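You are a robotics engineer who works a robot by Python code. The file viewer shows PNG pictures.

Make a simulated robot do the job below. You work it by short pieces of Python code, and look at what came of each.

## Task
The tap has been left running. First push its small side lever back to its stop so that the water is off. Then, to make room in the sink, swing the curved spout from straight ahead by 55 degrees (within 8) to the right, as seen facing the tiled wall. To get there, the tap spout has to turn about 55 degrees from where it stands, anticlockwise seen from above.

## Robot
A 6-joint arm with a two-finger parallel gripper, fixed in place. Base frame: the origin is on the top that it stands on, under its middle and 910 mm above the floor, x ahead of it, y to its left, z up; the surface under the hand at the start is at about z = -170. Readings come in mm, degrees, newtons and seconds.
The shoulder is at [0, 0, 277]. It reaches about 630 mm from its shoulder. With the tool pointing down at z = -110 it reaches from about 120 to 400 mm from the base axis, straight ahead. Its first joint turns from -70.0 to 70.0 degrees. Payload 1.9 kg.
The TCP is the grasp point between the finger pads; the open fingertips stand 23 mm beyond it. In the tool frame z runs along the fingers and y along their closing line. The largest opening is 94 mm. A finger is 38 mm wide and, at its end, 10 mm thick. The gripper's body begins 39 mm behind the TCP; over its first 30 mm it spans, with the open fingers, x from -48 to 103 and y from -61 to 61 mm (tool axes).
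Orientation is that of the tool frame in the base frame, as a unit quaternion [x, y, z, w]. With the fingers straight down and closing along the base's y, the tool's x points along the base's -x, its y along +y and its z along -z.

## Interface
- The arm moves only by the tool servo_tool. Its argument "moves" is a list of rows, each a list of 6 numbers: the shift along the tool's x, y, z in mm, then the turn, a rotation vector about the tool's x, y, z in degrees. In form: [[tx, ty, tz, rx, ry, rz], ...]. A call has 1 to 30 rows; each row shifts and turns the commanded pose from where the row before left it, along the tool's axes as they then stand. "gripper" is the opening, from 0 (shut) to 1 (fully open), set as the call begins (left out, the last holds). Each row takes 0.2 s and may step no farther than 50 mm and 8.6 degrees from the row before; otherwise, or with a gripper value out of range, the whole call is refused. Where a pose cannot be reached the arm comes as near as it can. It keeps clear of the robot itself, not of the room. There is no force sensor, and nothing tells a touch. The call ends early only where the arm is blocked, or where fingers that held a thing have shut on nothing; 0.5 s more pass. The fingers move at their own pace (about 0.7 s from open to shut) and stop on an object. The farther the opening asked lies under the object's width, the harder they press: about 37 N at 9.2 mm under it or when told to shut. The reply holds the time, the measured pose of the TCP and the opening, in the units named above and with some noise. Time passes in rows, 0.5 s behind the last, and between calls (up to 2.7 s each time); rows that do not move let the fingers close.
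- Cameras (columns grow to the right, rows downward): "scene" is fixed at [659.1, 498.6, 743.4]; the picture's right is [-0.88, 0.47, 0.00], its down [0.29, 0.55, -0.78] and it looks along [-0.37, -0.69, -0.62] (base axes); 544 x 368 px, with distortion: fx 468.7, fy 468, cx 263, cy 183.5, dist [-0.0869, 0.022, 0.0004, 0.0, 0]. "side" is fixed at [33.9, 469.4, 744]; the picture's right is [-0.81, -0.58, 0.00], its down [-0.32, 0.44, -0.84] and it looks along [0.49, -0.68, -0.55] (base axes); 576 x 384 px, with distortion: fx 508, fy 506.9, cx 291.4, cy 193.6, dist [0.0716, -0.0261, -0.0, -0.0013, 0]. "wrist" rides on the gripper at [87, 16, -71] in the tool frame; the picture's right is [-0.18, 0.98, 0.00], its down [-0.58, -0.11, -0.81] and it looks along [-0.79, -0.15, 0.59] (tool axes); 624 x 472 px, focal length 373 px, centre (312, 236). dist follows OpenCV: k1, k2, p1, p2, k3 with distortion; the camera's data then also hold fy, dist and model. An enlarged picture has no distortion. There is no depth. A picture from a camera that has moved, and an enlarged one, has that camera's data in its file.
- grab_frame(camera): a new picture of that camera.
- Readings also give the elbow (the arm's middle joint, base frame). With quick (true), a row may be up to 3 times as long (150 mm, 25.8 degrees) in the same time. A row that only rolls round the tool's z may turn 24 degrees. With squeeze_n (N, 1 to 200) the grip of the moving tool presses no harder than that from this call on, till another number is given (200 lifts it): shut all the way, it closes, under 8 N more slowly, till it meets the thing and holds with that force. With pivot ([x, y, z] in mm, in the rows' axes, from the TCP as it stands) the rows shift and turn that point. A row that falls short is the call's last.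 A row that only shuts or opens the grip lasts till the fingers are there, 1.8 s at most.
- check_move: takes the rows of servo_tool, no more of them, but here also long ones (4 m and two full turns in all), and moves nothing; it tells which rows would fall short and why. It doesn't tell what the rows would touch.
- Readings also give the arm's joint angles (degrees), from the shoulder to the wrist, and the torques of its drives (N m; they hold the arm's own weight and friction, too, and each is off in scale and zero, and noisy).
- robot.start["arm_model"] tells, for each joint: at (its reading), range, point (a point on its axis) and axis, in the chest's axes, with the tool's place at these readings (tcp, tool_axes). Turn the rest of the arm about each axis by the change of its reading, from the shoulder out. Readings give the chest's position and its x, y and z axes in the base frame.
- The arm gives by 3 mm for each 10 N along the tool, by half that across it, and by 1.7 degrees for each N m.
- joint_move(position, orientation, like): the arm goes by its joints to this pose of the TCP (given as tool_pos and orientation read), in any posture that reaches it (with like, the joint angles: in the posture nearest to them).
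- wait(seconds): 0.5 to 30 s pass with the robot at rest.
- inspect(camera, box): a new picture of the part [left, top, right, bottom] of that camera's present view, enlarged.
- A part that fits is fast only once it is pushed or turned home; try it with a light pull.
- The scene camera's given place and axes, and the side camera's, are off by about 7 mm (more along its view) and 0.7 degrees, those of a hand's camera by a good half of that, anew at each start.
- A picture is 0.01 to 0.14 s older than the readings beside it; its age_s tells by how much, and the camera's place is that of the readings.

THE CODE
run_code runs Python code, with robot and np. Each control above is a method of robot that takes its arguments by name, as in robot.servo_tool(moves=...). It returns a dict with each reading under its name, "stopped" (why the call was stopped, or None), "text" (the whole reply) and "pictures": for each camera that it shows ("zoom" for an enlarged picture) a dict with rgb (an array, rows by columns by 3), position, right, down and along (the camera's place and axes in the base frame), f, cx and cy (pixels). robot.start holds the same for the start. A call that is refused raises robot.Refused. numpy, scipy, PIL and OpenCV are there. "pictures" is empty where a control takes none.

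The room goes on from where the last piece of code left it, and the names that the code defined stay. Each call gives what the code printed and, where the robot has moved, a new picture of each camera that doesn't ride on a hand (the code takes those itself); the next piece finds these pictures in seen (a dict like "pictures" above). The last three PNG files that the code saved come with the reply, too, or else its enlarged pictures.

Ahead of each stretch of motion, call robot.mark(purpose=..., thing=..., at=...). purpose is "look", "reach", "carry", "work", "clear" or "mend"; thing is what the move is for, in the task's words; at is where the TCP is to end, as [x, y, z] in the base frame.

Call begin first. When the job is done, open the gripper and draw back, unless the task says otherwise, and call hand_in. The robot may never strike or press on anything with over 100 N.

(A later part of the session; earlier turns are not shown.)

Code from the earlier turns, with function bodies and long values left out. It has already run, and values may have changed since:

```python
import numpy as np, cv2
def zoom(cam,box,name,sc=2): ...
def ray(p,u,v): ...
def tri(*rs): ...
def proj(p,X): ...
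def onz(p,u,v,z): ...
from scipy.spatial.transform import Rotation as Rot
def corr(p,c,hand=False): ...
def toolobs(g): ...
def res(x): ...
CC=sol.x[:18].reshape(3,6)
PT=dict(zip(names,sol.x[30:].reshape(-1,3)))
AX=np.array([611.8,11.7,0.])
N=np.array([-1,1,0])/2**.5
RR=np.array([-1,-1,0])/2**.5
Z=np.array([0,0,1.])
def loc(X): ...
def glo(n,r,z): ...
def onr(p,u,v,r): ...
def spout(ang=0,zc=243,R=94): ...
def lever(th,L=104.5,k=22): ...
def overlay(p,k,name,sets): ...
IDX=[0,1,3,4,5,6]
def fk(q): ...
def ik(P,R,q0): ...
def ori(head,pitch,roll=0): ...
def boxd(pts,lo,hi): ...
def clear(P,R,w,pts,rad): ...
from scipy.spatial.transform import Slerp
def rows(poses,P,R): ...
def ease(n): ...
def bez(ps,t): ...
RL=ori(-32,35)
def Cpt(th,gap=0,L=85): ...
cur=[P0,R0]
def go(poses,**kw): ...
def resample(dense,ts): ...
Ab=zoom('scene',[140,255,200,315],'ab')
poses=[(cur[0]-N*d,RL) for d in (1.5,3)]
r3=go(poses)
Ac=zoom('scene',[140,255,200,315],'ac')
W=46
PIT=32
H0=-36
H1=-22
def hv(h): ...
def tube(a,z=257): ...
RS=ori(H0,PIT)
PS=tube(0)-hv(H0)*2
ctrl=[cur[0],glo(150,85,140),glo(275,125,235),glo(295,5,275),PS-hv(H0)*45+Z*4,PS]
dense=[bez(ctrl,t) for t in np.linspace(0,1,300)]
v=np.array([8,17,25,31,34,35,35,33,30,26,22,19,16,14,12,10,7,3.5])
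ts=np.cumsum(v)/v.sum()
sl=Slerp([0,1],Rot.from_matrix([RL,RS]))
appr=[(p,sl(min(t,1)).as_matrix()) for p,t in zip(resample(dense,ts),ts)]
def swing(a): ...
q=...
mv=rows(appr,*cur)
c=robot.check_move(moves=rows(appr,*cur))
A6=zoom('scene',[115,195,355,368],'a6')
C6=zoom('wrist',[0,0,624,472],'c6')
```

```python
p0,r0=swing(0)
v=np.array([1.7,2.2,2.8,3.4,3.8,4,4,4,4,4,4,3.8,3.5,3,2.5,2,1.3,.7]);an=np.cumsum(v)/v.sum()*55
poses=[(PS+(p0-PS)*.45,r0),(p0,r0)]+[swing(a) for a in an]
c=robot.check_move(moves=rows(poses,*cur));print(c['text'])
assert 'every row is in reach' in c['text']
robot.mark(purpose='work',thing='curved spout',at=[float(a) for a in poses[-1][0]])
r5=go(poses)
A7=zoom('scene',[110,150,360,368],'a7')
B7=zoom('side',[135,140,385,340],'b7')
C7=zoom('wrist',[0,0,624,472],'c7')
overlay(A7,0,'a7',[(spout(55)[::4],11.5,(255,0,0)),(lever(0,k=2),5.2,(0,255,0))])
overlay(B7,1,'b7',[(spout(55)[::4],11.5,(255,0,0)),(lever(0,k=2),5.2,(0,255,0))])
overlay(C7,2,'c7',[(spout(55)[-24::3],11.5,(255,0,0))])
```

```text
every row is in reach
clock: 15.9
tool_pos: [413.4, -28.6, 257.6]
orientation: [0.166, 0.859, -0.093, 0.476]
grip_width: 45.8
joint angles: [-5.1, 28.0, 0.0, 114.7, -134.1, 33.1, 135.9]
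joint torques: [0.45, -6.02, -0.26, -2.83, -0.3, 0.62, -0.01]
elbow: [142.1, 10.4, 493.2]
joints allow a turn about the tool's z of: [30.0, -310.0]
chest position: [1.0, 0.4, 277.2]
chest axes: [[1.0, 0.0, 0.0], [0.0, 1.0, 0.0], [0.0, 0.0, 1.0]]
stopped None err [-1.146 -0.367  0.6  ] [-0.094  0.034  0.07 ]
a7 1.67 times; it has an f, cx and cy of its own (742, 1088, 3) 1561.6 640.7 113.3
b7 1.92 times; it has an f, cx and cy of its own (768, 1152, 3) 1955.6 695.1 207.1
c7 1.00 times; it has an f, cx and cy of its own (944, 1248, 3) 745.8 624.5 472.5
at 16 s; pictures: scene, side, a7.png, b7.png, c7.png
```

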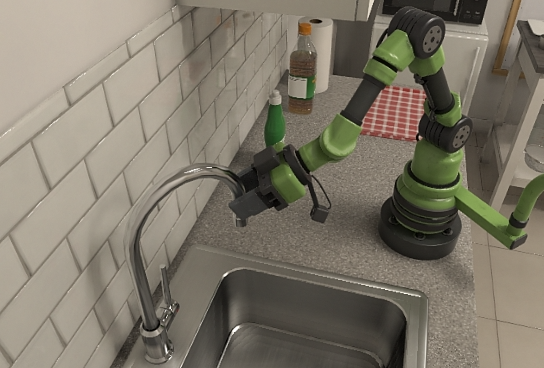

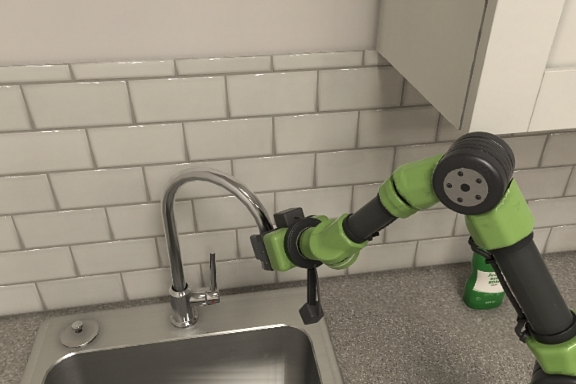

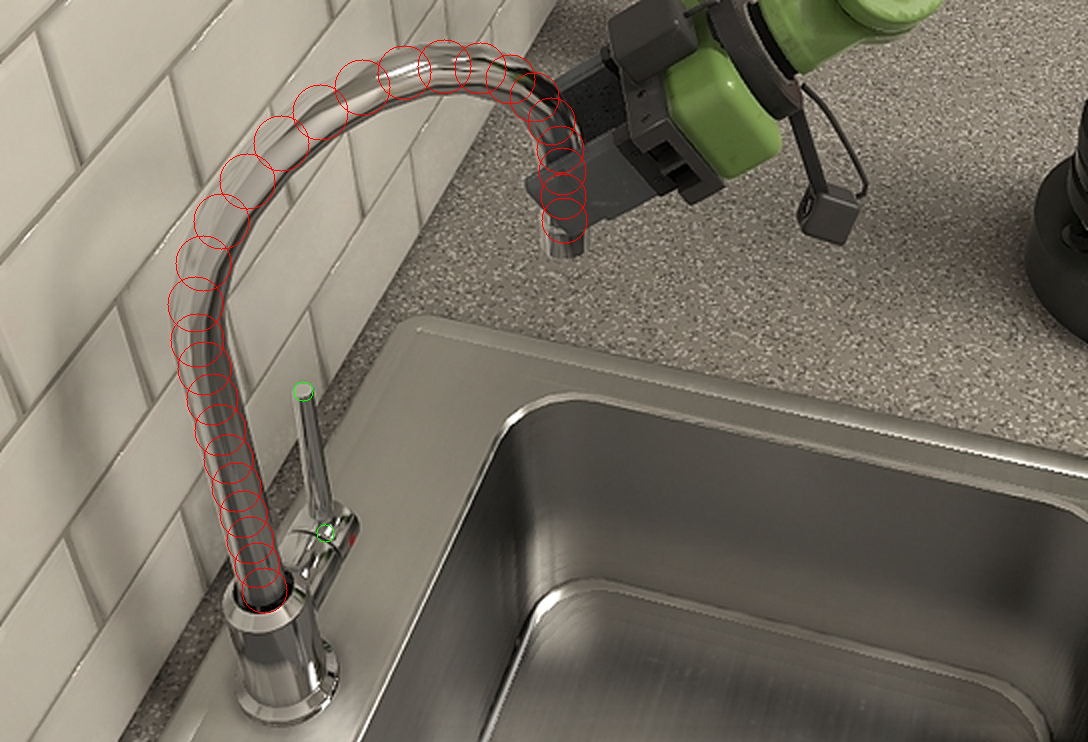

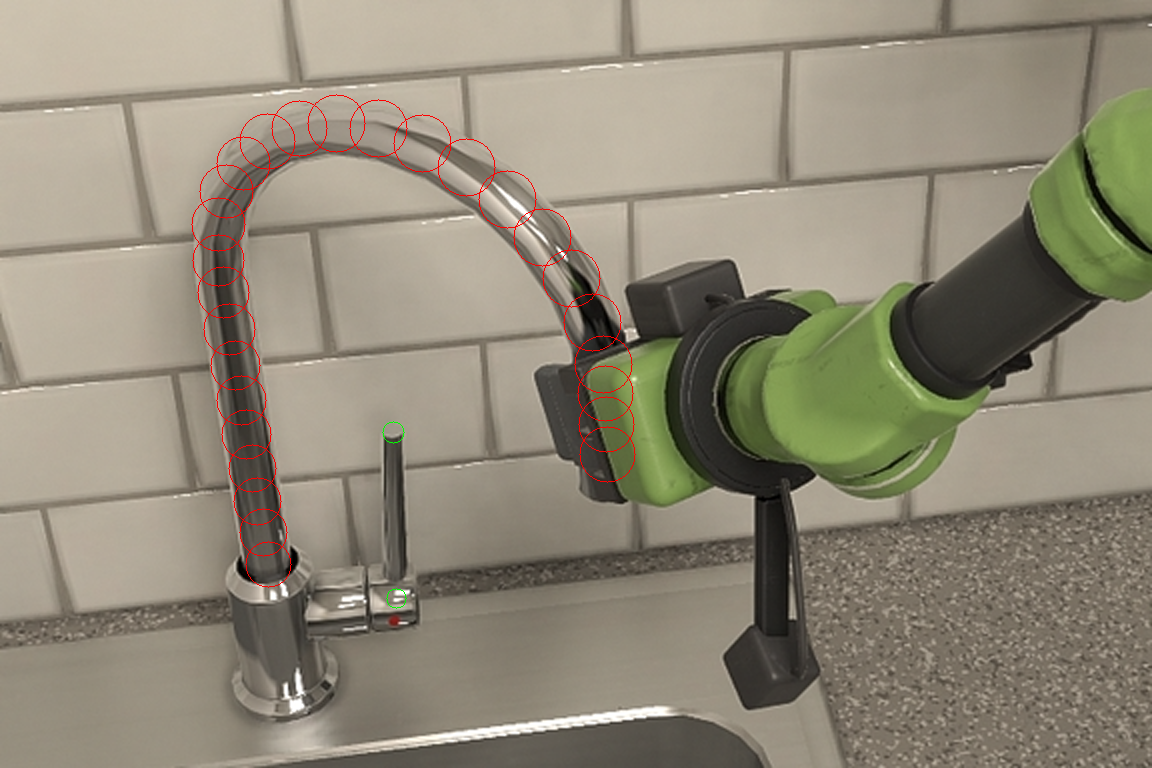

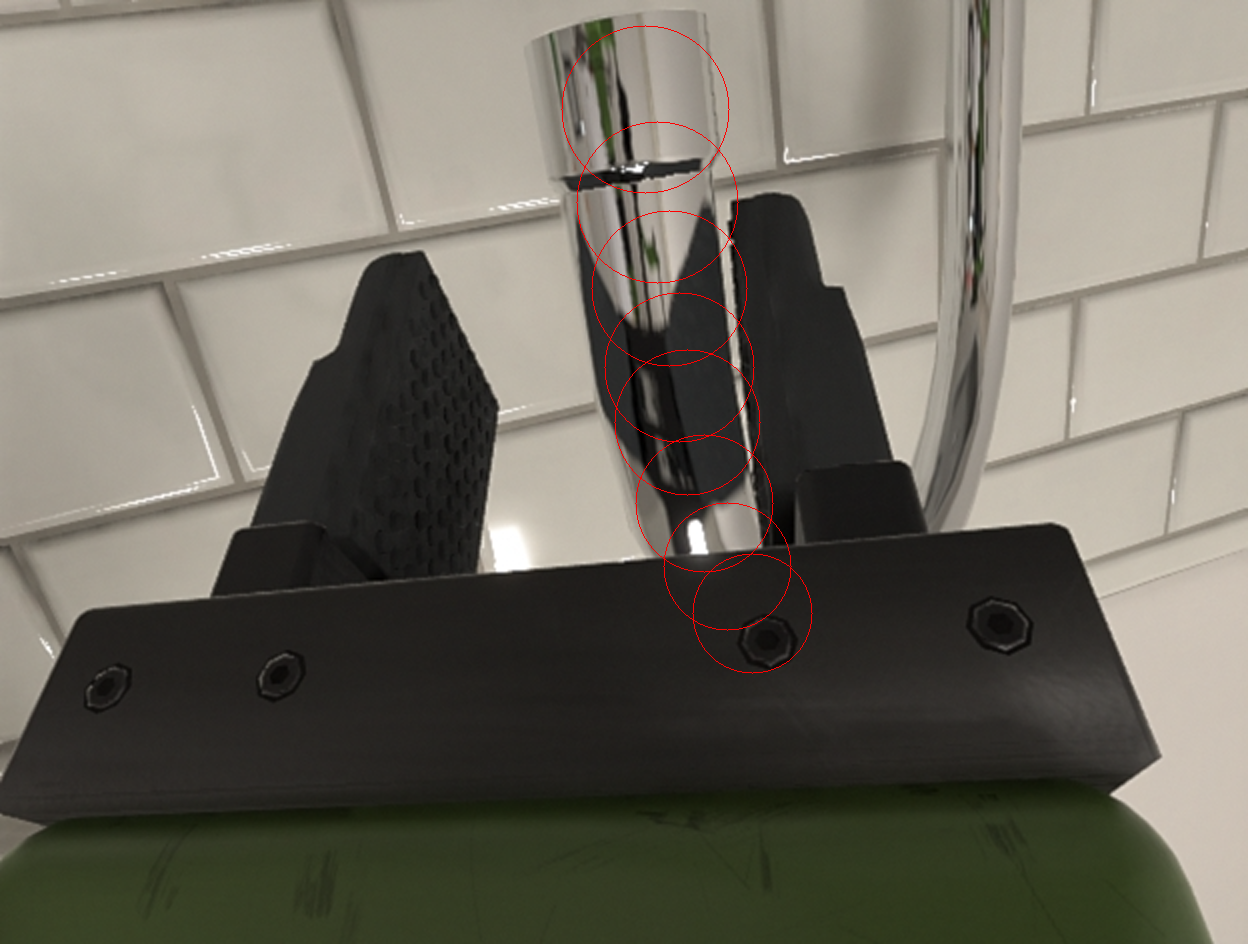

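```python
Pc,Rc=cur
Pe=Pc-hv(H1)*95+Rc[:,1]*15+Z*40;Re=ori(H1,45)
sl=Slerp([0,1],Rot.from_matrix([Rc,Re]))
v=np.array([2,8,16,22,24,20,12,5]);ts=np.cumsum(v)/v.sum()
poses=[(bez([Pc,Pc-Rc[:,2]*25+Rc[:,1]*12,Pe],t),sl(min(1,t)).as_matrix()) for t in ts]
q=np.array(r5['joint angles'])[IDX]
for p,r in poses:
    q,e=ik(p,r,q);print(p.round(),q.round(),round(e,1),*clear(p,r,W,spout(56),11.5),*clear(p,r,94,spout(56),11.5))
c=robot.check_move(moves=rows(poses,*cur));print(c['text'])
assert 'every row is in reach' in c['text']
robot.mark(purpose='clear',thing='curved spout',at=[float(a) for a in Pe])
r6=go(poses,gripper=1)
A8=zoom('scene',[110,150,360,368],'a8')
B8=zoom('side',[135,150,335,340],'b8')
```

```text
[414. -28. 257.] [  -5.   28.  115. -134.   33.  136.] 0.0 2.6 23.9 26.4 23.9
[411. -25. 260.] [  -6.   27.  115. -130.   32.  133.] 0.0 4.4 27.2 28.1 27.2
[404. -18. 264.] [  -7.   25.  115. -123.   30.  127.] 0.0 7.6 35.2 31.4 35.2
[391.  -9. 271.] [  -9.   22.  116. -111.   28.  117.] 0.0 13.4 49.9 36.2 49.9
[372.   2. 280.] [-11.  17. 118. -97.  28. 105.] 0.0 27.5 70.9 43.9 70.9
[352.  12. 289.] [-14.  13. 120. -85.  30.  95.] 0.0 48.0 92.2 59.4 92.2
[338.  18. 295.] [-16.  10. 121. -79.  32.  89.] 0.0 63.0 106.6 72.1 106.6
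[332.  21. 297.] [-16.   9. 122. -76.  33.  86.] 0.0 69.7 113.0 78.0 113.0
every row is in reach
clock: 18.0
tool_pos: [333.4, 21.1, 298.8]
orientation: [0.175, 0.907, -0.074, 0.376]
grip_width: 94.0
joint angles: [-16.4, 8.4, 0.0, 122.0, -76.2, 32.8, 85.8]
joint torques: [-0.6, -4.94, -0.3, -3.06, -0.27, 0.13, -0.09]
elbow: [59.5, 17.0, 526.8]
joints allow a turn about the tool's z of: [80.0, -260.0]
chest position: [1.0, 0.4, 277.2]
chest axes: [[1.0, 0.0, 0.0], [0.0, 1.0, 0.0], [0.0, 0.0, 1.0]]
stopped None err [ 1.318 -0.162  1.8  ] [-0.163 -0.001  0.096]
a8 1.67 times; it has an f, cx and cy of its own (742, 1088, 3) 1561.6 640.7 113.3
b8 2.03 times; it has an f, cx and cy of its own (768, 1152, 3) 2058.8 802.3 177.3
at 18 s; pictures: scene, side, a8.png, b8.png
```

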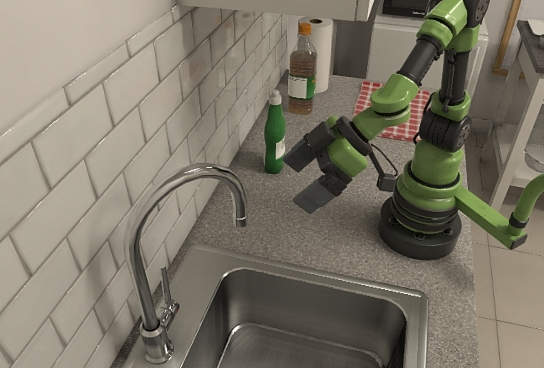

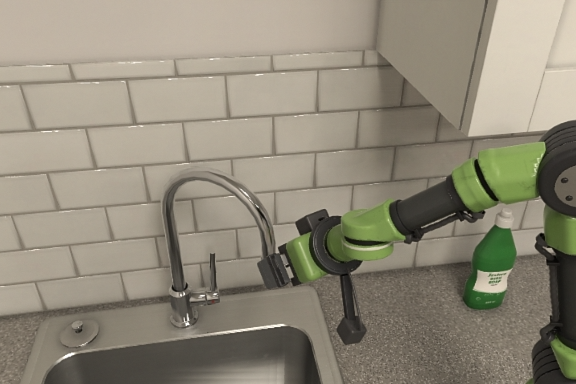

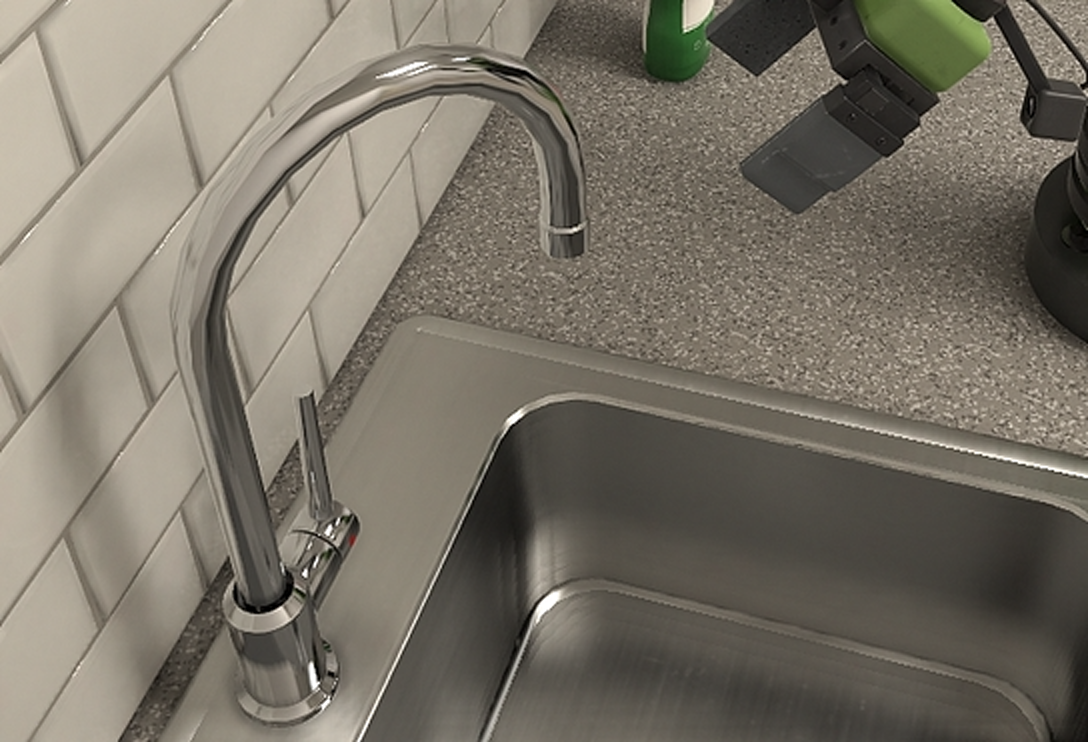

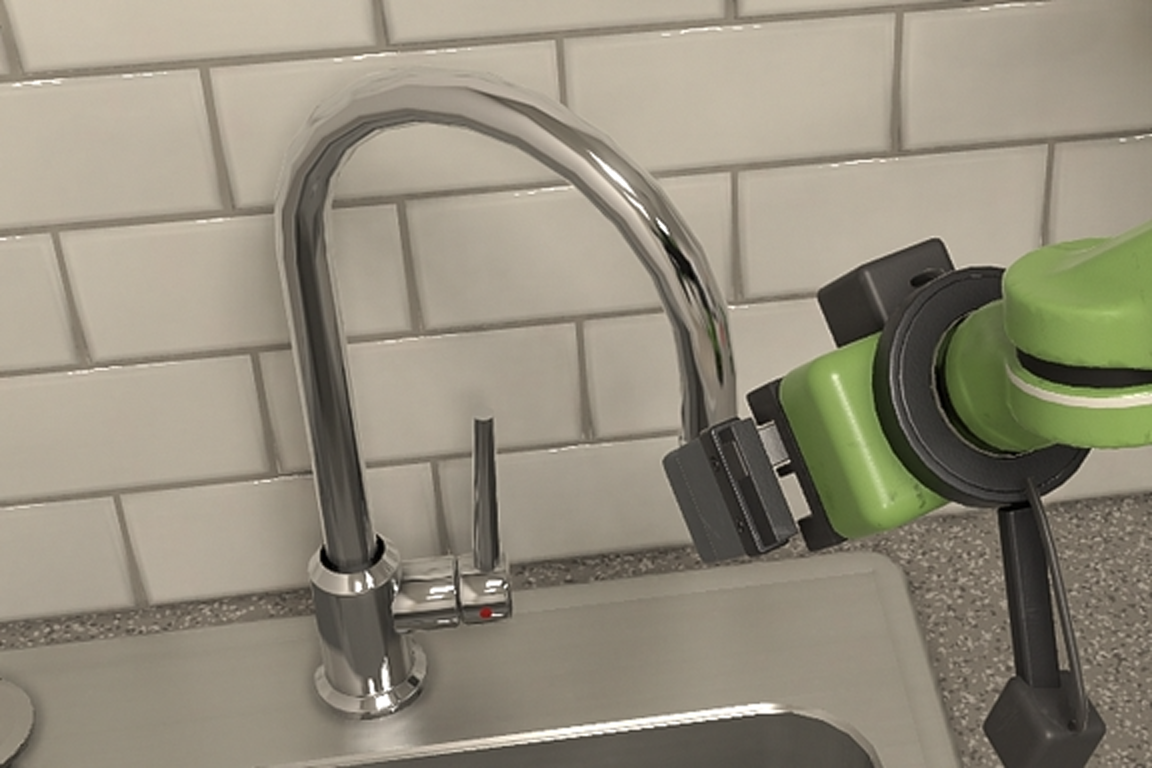

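```python
X=loc(onz(corr(A8,CC[0]),565,215,PT['noz'][2]));print(X,np.hypot(*X[:2]),np.degrees(np.arctan2(X[1],X[0])))
T=loc(onr(corr(A8,CC[0]),303,390,65.8));print(T,np.degrees(np.arctan2(T[0],T[2]-53)))
```

```text
[108.019 154.963 223.688] 188.89614047266795 55.12098652584799
[  0.373  65.8   158.666] 0.2020899235582592
at 18 s; pictures: none, as the robot has not moved
```

Request:
hand_in()

```text
Handed in.
```

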